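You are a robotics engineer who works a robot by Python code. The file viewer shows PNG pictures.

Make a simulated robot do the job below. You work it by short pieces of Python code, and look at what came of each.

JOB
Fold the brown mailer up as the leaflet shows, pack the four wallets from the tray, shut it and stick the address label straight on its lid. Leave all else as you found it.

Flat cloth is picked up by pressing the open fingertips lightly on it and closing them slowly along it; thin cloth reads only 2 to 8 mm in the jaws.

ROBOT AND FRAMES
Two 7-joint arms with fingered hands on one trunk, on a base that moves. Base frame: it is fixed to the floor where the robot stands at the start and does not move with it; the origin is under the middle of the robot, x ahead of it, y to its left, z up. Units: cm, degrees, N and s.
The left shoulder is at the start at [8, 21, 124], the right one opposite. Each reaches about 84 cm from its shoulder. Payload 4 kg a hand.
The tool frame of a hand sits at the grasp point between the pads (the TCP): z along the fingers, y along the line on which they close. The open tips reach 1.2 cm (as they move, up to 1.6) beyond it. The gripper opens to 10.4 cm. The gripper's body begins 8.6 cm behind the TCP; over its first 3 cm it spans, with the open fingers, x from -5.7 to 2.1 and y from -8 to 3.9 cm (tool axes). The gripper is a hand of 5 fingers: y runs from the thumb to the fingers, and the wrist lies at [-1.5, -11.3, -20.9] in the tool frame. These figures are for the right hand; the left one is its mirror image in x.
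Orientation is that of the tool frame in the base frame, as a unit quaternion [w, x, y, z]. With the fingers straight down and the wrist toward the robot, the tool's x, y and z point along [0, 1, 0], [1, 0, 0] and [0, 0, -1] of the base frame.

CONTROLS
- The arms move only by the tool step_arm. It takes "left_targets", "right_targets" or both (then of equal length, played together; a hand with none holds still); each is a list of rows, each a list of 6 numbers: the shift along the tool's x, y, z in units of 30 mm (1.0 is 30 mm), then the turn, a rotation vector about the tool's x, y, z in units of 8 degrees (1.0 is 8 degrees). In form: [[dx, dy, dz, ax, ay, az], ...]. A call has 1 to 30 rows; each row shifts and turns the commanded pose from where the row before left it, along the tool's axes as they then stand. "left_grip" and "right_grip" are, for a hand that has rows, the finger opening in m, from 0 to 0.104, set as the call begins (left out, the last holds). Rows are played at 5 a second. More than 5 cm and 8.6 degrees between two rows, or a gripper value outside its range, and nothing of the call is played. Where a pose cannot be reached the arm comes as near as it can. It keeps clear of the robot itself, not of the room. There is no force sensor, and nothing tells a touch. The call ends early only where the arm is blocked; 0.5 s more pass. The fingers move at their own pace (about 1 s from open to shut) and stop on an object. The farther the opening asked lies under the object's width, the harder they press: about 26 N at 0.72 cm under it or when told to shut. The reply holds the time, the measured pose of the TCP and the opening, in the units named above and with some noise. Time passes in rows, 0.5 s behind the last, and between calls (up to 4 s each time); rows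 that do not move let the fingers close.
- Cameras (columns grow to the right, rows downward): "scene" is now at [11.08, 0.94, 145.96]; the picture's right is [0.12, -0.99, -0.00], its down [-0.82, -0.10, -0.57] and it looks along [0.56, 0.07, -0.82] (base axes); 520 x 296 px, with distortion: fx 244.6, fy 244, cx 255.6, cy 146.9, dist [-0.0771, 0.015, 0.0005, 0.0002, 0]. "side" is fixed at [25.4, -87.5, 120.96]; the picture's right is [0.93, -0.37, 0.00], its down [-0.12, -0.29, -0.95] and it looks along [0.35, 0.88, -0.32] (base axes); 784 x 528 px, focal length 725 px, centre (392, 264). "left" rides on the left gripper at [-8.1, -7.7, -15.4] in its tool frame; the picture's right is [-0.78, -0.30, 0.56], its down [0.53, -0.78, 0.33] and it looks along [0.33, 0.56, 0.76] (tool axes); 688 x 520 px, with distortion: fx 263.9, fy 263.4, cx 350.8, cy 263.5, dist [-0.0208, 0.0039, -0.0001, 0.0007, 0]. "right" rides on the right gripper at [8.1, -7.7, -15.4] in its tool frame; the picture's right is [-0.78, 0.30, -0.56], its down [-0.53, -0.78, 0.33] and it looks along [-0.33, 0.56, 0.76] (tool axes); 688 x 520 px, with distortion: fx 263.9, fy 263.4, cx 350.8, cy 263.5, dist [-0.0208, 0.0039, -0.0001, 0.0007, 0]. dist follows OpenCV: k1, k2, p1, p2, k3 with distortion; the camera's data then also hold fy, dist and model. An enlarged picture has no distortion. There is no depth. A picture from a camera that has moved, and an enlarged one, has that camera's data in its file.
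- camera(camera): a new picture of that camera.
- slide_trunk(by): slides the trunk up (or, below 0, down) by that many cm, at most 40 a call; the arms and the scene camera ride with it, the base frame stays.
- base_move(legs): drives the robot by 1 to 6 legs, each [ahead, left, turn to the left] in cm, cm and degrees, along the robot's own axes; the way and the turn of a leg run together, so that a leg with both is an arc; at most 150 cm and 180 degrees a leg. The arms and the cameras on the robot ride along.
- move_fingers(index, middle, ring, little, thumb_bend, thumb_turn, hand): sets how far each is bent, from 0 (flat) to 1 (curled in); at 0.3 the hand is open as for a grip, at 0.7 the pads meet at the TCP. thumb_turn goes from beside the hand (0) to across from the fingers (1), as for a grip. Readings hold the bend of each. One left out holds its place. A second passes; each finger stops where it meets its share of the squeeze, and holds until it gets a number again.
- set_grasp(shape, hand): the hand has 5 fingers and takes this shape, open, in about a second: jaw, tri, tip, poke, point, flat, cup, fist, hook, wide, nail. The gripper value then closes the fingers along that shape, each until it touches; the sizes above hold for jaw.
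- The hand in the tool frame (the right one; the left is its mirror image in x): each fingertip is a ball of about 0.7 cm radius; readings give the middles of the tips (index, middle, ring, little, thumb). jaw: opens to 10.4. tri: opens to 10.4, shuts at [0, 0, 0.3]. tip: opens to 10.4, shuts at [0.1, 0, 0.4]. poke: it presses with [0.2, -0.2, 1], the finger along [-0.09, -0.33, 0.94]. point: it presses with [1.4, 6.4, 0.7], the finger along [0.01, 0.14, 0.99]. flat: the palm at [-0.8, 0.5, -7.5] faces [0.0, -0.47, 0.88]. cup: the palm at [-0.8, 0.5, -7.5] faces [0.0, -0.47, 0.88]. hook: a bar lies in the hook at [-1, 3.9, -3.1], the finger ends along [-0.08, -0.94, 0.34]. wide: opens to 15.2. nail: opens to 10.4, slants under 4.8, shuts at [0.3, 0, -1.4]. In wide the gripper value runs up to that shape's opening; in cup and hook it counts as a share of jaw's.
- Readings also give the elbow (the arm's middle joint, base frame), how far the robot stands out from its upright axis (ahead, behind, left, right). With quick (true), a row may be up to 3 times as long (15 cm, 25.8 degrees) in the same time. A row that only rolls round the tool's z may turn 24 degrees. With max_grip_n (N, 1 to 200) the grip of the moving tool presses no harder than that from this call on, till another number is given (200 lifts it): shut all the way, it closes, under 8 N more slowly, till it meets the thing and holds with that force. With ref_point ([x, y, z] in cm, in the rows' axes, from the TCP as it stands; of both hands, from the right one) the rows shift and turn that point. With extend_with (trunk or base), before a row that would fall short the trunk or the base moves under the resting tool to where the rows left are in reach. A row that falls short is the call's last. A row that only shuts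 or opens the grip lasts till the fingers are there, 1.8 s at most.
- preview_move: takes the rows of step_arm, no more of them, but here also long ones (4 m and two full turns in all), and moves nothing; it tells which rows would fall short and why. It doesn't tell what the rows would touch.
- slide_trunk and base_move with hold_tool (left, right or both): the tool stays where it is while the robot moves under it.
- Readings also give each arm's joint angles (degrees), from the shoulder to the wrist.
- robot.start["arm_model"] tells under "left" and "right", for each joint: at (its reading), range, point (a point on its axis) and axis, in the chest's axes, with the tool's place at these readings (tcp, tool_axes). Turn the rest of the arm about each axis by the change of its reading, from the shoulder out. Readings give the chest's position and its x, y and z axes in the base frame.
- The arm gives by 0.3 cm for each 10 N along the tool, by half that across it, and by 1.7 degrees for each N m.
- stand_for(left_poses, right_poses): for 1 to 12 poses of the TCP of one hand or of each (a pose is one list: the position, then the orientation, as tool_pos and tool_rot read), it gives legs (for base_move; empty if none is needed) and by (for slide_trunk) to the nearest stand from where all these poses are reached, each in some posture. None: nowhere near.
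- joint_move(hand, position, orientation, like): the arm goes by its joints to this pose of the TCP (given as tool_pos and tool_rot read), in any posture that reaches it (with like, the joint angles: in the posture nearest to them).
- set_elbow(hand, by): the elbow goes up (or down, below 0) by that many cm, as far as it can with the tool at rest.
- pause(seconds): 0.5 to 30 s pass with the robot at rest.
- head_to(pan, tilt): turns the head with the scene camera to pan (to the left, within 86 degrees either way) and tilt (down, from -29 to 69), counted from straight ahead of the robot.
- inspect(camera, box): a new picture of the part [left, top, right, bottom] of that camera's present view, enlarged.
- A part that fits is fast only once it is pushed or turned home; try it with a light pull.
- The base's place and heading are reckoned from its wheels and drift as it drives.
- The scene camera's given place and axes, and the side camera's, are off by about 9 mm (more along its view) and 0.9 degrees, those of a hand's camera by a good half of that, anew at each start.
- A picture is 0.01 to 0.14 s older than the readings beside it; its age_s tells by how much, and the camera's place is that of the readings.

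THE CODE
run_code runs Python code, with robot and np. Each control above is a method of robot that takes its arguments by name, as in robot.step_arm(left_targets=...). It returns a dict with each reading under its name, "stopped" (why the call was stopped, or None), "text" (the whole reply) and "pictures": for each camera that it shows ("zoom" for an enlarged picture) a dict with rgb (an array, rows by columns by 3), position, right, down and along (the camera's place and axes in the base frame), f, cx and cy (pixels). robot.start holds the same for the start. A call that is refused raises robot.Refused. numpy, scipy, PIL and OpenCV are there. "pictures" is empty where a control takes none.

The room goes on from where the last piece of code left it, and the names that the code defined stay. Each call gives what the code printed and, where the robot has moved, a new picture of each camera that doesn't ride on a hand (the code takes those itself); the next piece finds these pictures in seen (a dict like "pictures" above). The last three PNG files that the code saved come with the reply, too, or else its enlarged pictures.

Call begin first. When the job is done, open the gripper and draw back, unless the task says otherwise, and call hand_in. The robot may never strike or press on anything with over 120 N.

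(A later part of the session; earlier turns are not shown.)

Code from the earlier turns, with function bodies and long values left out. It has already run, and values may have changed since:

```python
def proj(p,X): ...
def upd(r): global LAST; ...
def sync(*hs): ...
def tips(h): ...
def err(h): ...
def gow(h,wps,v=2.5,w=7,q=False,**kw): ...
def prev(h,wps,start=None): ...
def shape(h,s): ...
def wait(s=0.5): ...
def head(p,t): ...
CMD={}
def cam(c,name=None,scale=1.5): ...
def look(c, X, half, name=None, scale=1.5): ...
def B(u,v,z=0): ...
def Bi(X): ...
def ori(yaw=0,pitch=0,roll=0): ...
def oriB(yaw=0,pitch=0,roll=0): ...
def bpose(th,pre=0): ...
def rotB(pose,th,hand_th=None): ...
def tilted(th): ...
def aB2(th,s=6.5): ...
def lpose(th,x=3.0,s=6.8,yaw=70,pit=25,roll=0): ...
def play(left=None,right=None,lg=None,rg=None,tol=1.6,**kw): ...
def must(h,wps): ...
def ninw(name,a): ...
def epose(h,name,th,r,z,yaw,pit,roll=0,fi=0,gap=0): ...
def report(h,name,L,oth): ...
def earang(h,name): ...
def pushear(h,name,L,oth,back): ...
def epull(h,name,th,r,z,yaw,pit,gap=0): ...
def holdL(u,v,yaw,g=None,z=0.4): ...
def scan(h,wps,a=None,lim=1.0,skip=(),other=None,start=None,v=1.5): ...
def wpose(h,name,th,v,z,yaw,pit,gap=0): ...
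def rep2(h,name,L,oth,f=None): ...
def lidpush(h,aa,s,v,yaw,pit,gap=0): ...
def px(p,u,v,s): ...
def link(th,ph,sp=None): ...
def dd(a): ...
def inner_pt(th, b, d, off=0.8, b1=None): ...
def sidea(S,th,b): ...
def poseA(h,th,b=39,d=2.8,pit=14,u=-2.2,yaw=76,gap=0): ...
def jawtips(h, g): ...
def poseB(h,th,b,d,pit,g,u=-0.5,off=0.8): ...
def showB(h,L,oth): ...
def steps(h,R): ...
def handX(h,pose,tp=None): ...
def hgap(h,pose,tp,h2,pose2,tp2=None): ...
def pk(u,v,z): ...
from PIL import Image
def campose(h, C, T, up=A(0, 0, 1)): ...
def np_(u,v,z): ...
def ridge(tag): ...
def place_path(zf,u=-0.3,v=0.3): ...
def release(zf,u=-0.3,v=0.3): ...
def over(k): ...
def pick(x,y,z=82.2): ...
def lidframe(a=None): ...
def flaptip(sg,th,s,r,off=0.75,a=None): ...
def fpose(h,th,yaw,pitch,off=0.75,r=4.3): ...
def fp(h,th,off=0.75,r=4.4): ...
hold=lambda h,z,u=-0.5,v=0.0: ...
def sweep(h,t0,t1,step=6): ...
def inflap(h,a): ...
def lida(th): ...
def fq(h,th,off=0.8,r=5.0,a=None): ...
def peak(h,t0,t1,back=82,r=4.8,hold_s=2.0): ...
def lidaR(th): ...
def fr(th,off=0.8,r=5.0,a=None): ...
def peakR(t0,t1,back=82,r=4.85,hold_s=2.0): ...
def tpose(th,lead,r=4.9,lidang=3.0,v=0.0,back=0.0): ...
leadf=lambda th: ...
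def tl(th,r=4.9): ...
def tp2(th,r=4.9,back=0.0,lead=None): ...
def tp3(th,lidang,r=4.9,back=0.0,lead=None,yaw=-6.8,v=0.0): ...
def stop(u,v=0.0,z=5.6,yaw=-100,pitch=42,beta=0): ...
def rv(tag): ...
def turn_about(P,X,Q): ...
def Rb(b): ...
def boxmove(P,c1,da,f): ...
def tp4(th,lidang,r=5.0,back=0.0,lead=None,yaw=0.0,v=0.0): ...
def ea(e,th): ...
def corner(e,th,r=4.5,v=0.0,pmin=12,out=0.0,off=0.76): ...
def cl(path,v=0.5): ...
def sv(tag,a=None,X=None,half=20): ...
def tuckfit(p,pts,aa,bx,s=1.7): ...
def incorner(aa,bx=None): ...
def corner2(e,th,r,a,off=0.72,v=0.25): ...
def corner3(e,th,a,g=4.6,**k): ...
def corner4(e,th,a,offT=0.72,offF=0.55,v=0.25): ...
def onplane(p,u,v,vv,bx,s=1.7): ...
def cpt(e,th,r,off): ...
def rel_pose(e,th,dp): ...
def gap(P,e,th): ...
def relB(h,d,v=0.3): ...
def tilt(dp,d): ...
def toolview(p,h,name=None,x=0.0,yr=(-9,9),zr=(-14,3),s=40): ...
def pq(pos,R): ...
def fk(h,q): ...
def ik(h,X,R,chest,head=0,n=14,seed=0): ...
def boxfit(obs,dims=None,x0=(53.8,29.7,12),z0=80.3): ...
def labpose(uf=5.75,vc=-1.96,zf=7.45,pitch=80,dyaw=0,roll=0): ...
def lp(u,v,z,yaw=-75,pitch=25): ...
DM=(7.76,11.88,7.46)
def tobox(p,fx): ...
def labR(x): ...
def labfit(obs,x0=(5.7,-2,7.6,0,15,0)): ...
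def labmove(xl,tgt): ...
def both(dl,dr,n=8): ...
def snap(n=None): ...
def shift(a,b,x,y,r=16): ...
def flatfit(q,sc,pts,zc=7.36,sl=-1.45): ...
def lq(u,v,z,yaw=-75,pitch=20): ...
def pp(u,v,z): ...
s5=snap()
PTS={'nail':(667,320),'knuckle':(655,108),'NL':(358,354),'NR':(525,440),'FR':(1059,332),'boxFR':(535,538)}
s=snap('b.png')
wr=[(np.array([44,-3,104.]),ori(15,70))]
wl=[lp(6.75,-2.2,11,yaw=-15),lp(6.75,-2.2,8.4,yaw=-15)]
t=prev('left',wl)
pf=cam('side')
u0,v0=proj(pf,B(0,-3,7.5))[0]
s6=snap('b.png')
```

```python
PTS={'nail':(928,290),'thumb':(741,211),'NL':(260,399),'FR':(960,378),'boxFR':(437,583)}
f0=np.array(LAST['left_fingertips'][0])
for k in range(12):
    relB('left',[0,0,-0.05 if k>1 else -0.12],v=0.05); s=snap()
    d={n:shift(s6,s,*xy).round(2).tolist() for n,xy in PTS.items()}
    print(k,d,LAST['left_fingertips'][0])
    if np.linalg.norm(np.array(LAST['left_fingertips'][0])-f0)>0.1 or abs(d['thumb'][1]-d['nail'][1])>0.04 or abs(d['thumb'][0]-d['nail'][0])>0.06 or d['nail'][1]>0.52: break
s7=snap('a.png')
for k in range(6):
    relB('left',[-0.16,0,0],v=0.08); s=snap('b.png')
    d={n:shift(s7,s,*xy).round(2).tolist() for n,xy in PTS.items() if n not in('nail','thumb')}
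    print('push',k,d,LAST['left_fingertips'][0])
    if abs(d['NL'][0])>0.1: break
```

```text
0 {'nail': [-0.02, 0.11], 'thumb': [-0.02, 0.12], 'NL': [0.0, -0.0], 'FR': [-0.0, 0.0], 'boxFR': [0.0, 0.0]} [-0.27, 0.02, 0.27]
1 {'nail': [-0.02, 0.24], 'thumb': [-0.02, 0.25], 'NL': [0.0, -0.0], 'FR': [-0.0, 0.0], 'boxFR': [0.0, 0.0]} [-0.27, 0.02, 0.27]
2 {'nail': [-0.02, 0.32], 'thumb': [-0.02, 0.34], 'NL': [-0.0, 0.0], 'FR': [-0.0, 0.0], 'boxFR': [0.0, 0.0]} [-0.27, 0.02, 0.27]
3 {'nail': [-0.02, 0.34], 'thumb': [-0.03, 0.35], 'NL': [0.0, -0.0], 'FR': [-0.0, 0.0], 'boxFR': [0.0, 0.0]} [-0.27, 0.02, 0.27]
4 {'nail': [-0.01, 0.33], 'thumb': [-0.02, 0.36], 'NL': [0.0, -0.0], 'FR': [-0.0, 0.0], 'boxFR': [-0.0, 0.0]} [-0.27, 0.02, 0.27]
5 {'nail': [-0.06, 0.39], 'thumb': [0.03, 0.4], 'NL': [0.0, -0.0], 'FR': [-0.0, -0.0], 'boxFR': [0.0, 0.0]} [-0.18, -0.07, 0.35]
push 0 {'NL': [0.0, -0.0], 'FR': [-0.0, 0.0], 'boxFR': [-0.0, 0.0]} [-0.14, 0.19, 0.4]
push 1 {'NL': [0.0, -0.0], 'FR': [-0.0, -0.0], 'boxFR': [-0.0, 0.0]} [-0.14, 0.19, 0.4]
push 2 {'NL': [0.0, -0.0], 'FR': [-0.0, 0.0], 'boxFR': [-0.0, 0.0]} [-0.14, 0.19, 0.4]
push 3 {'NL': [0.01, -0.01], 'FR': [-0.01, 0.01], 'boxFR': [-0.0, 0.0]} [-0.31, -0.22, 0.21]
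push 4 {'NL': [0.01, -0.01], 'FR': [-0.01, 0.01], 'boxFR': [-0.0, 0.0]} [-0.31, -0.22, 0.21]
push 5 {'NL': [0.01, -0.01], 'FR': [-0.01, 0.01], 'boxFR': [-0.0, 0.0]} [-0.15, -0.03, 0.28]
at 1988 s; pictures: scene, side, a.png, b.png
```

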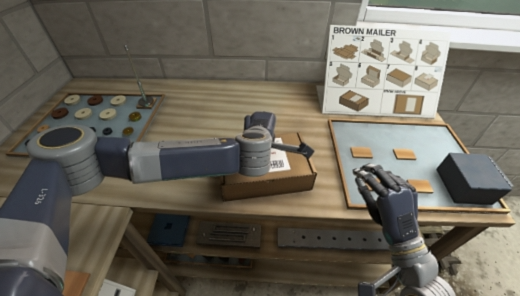

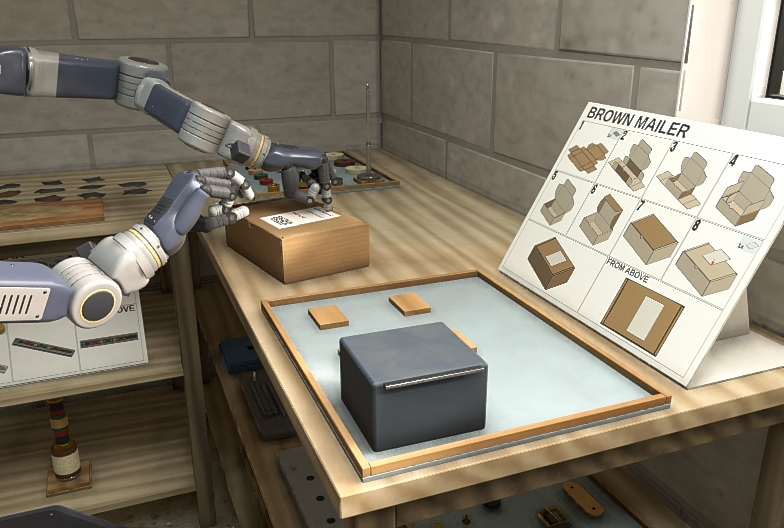

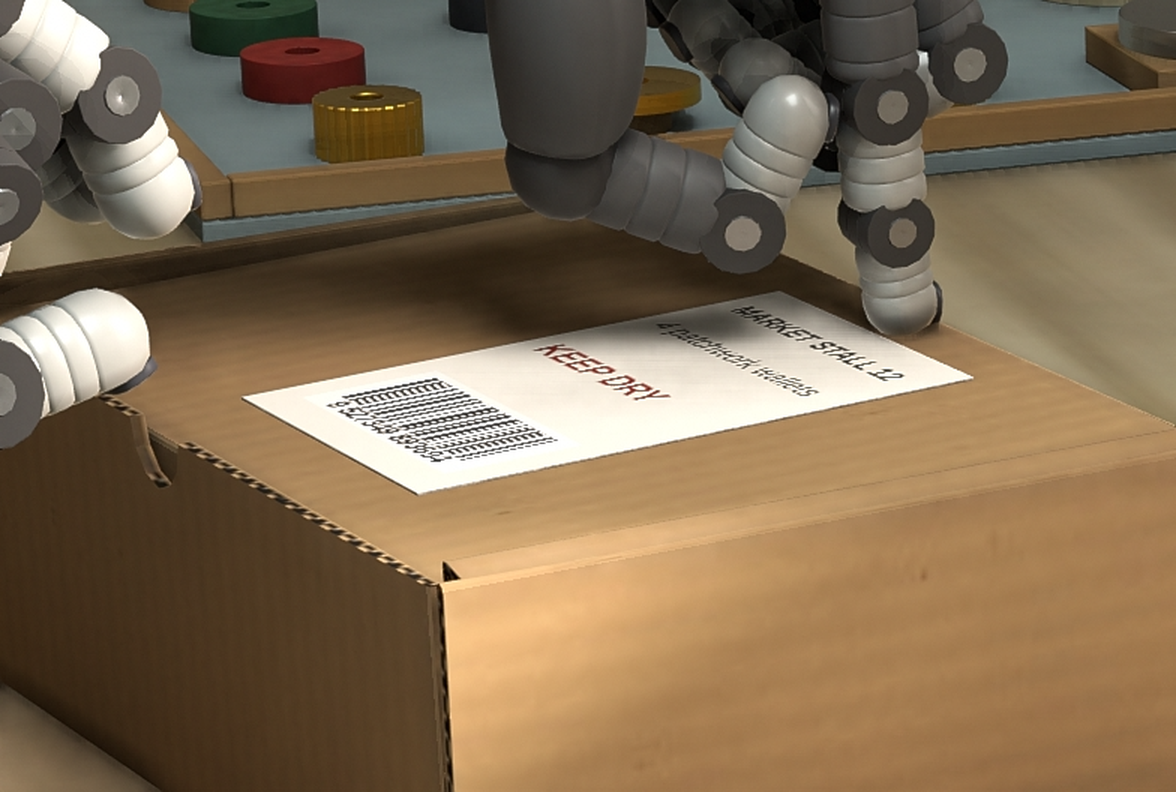

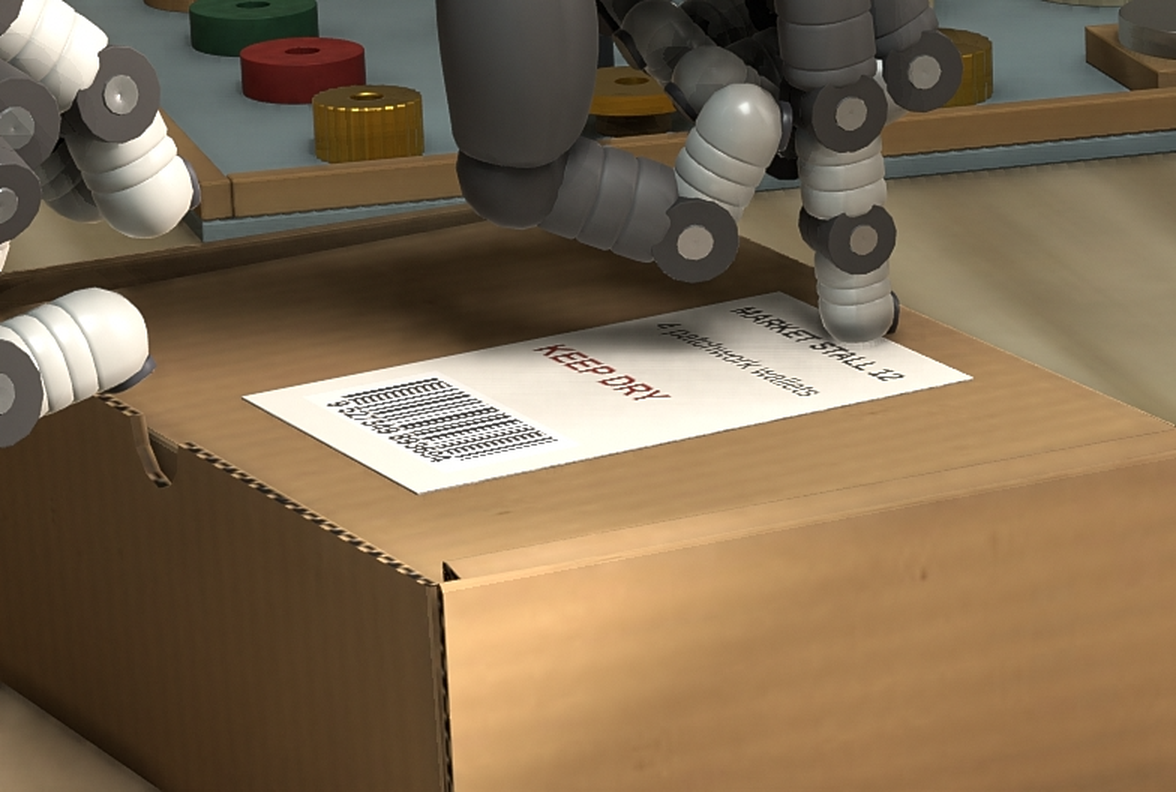

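```python
relB('left',[0,0,1.0],v=0.25)
wl=[lp(4,2,16,yaw=-25),(np.array([48,50,106.]),ori(-40,35))]
t=prev('left',wl); print(t[:80]); assert t.startswith('every')
gow('left',wl,v=2)
r=upd(robot.slide_trunk(by=12)); sync('left','right'); print(r['stopped'])
shape('left','jaw'); shape('right','jaw')
print(CMD['left'][0],CMD['right'][0],LAST['left_grip_width'],LAST['right_grip_width'],LAST['left_elbow'],LAST['right_elbow'])
wait(5)
head(0,52)
pb=look('scene',B(0,0,7),18,'a.png',2)
ps2=look('side',B(0,0,5),18,'b.png',1.5)
pl=look('left',B(0,0,5),18,'c.png',1.5)
```

```text
every row is in reach
left fingertips at the last pose, as now bent (base frame)
left at [ 47.87  50.2  105.71] err [-0.13  0.2  -0.29] 0.38
None
[ 47.81  50.21 117.63] [ 41.63  10.02 107.37] 10.24 10.41 [14.46, 71.79, 105.31] [-3.34, -15.69, 108.56]
at 2004 s; pictures: scene, side, a.png, b.png, c.png
```

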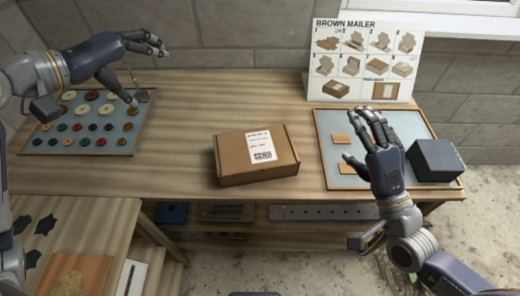

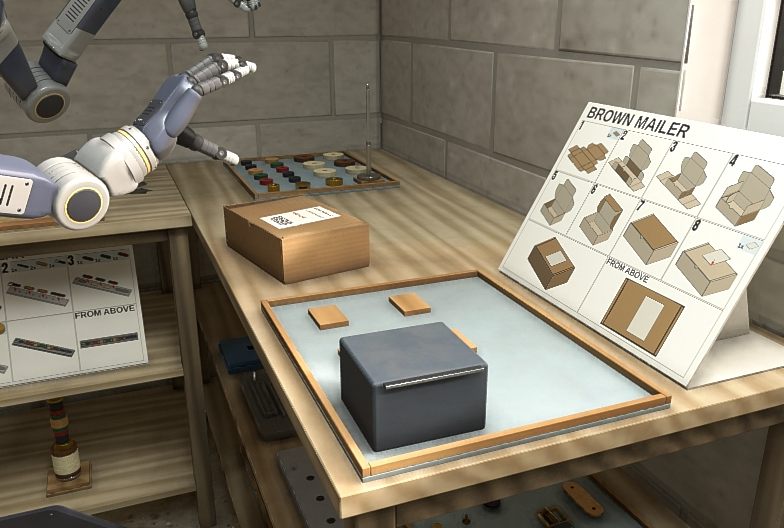

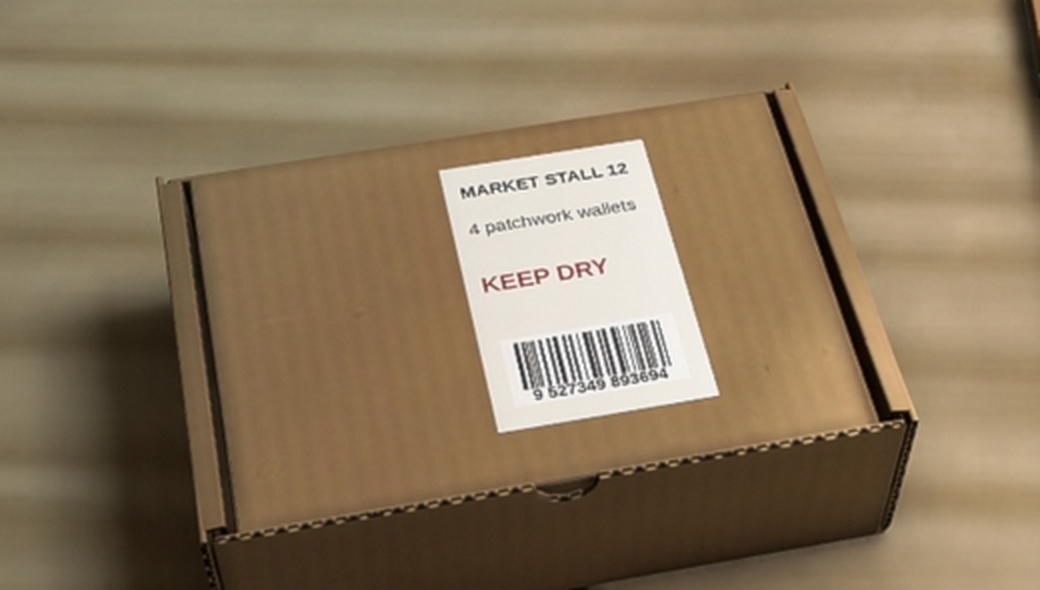

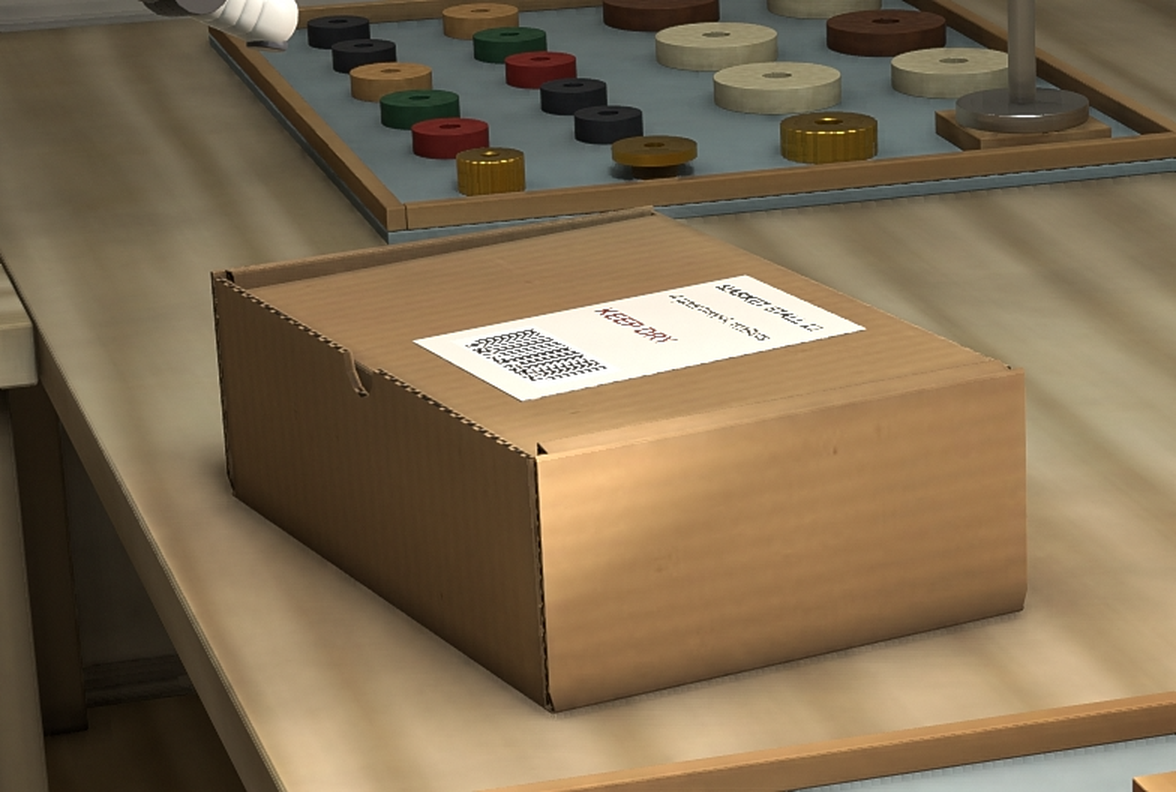

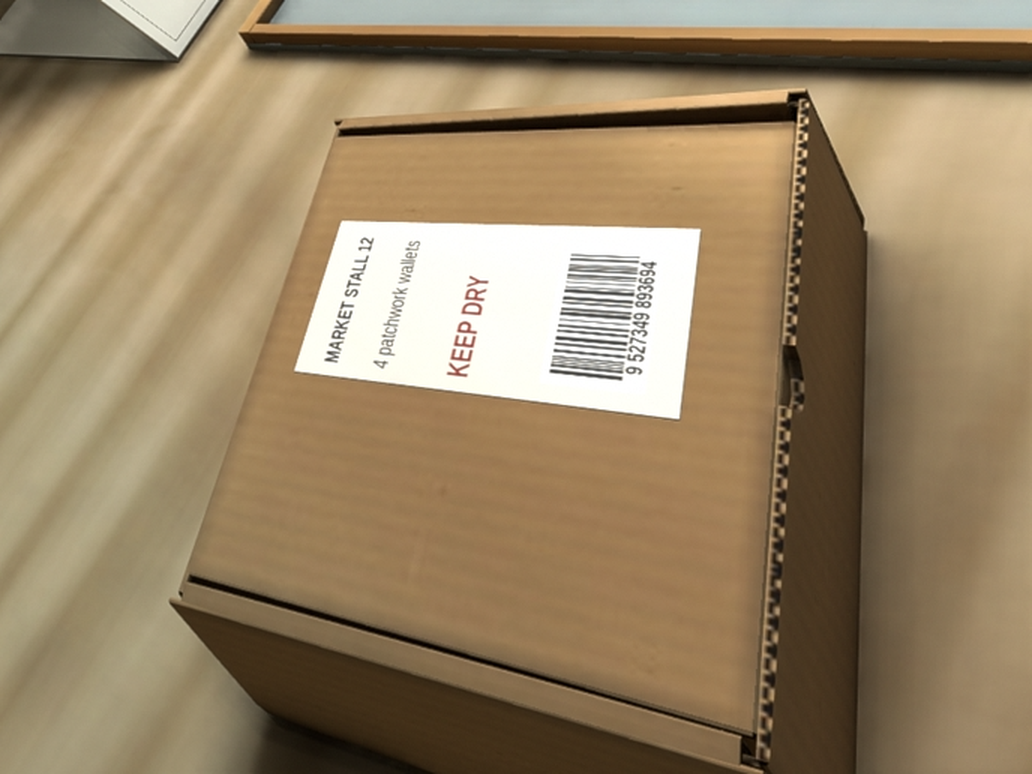

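```python
o_sc=[(pb,2,k,u,v) for k,u,v in [((1,1,1),156,178),((1,-1,1),789,82),((-1,1,1),201,543),((-1,-1,1),918,421)]]
f4,e=boxfit(o_sc,dims=DM); print(f4,e)
print('scene',flatfit(tobox(pb,f4),2,{'FL':(439,171),'FR':(642,139),'NL':(498,433),'NR':(720,395)}))
st=robot.start['pictures']; print(st.keys())
now=cam('side')
Image.fromarray(np.vstack([st['side']['rgb'],now['rgb']])).save('a.png')
```

```text
[53.36 29.75 11.96] 0.09
scene (array([ 0.36, -2.  ,  0.05]), np.float64(0.039))
dict_keys(['scene', 'right', 'left', 'side'])
at 2004 s; pictures: a.png
```

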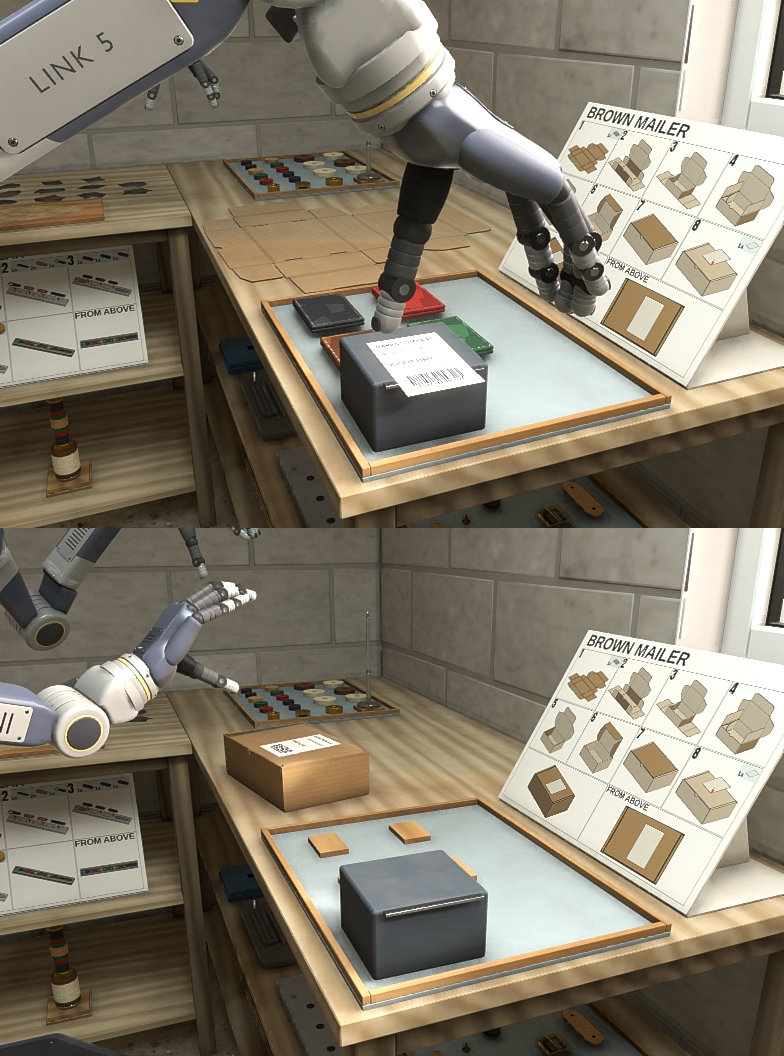

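Request:
hand_in()

```text
Handed in.
```

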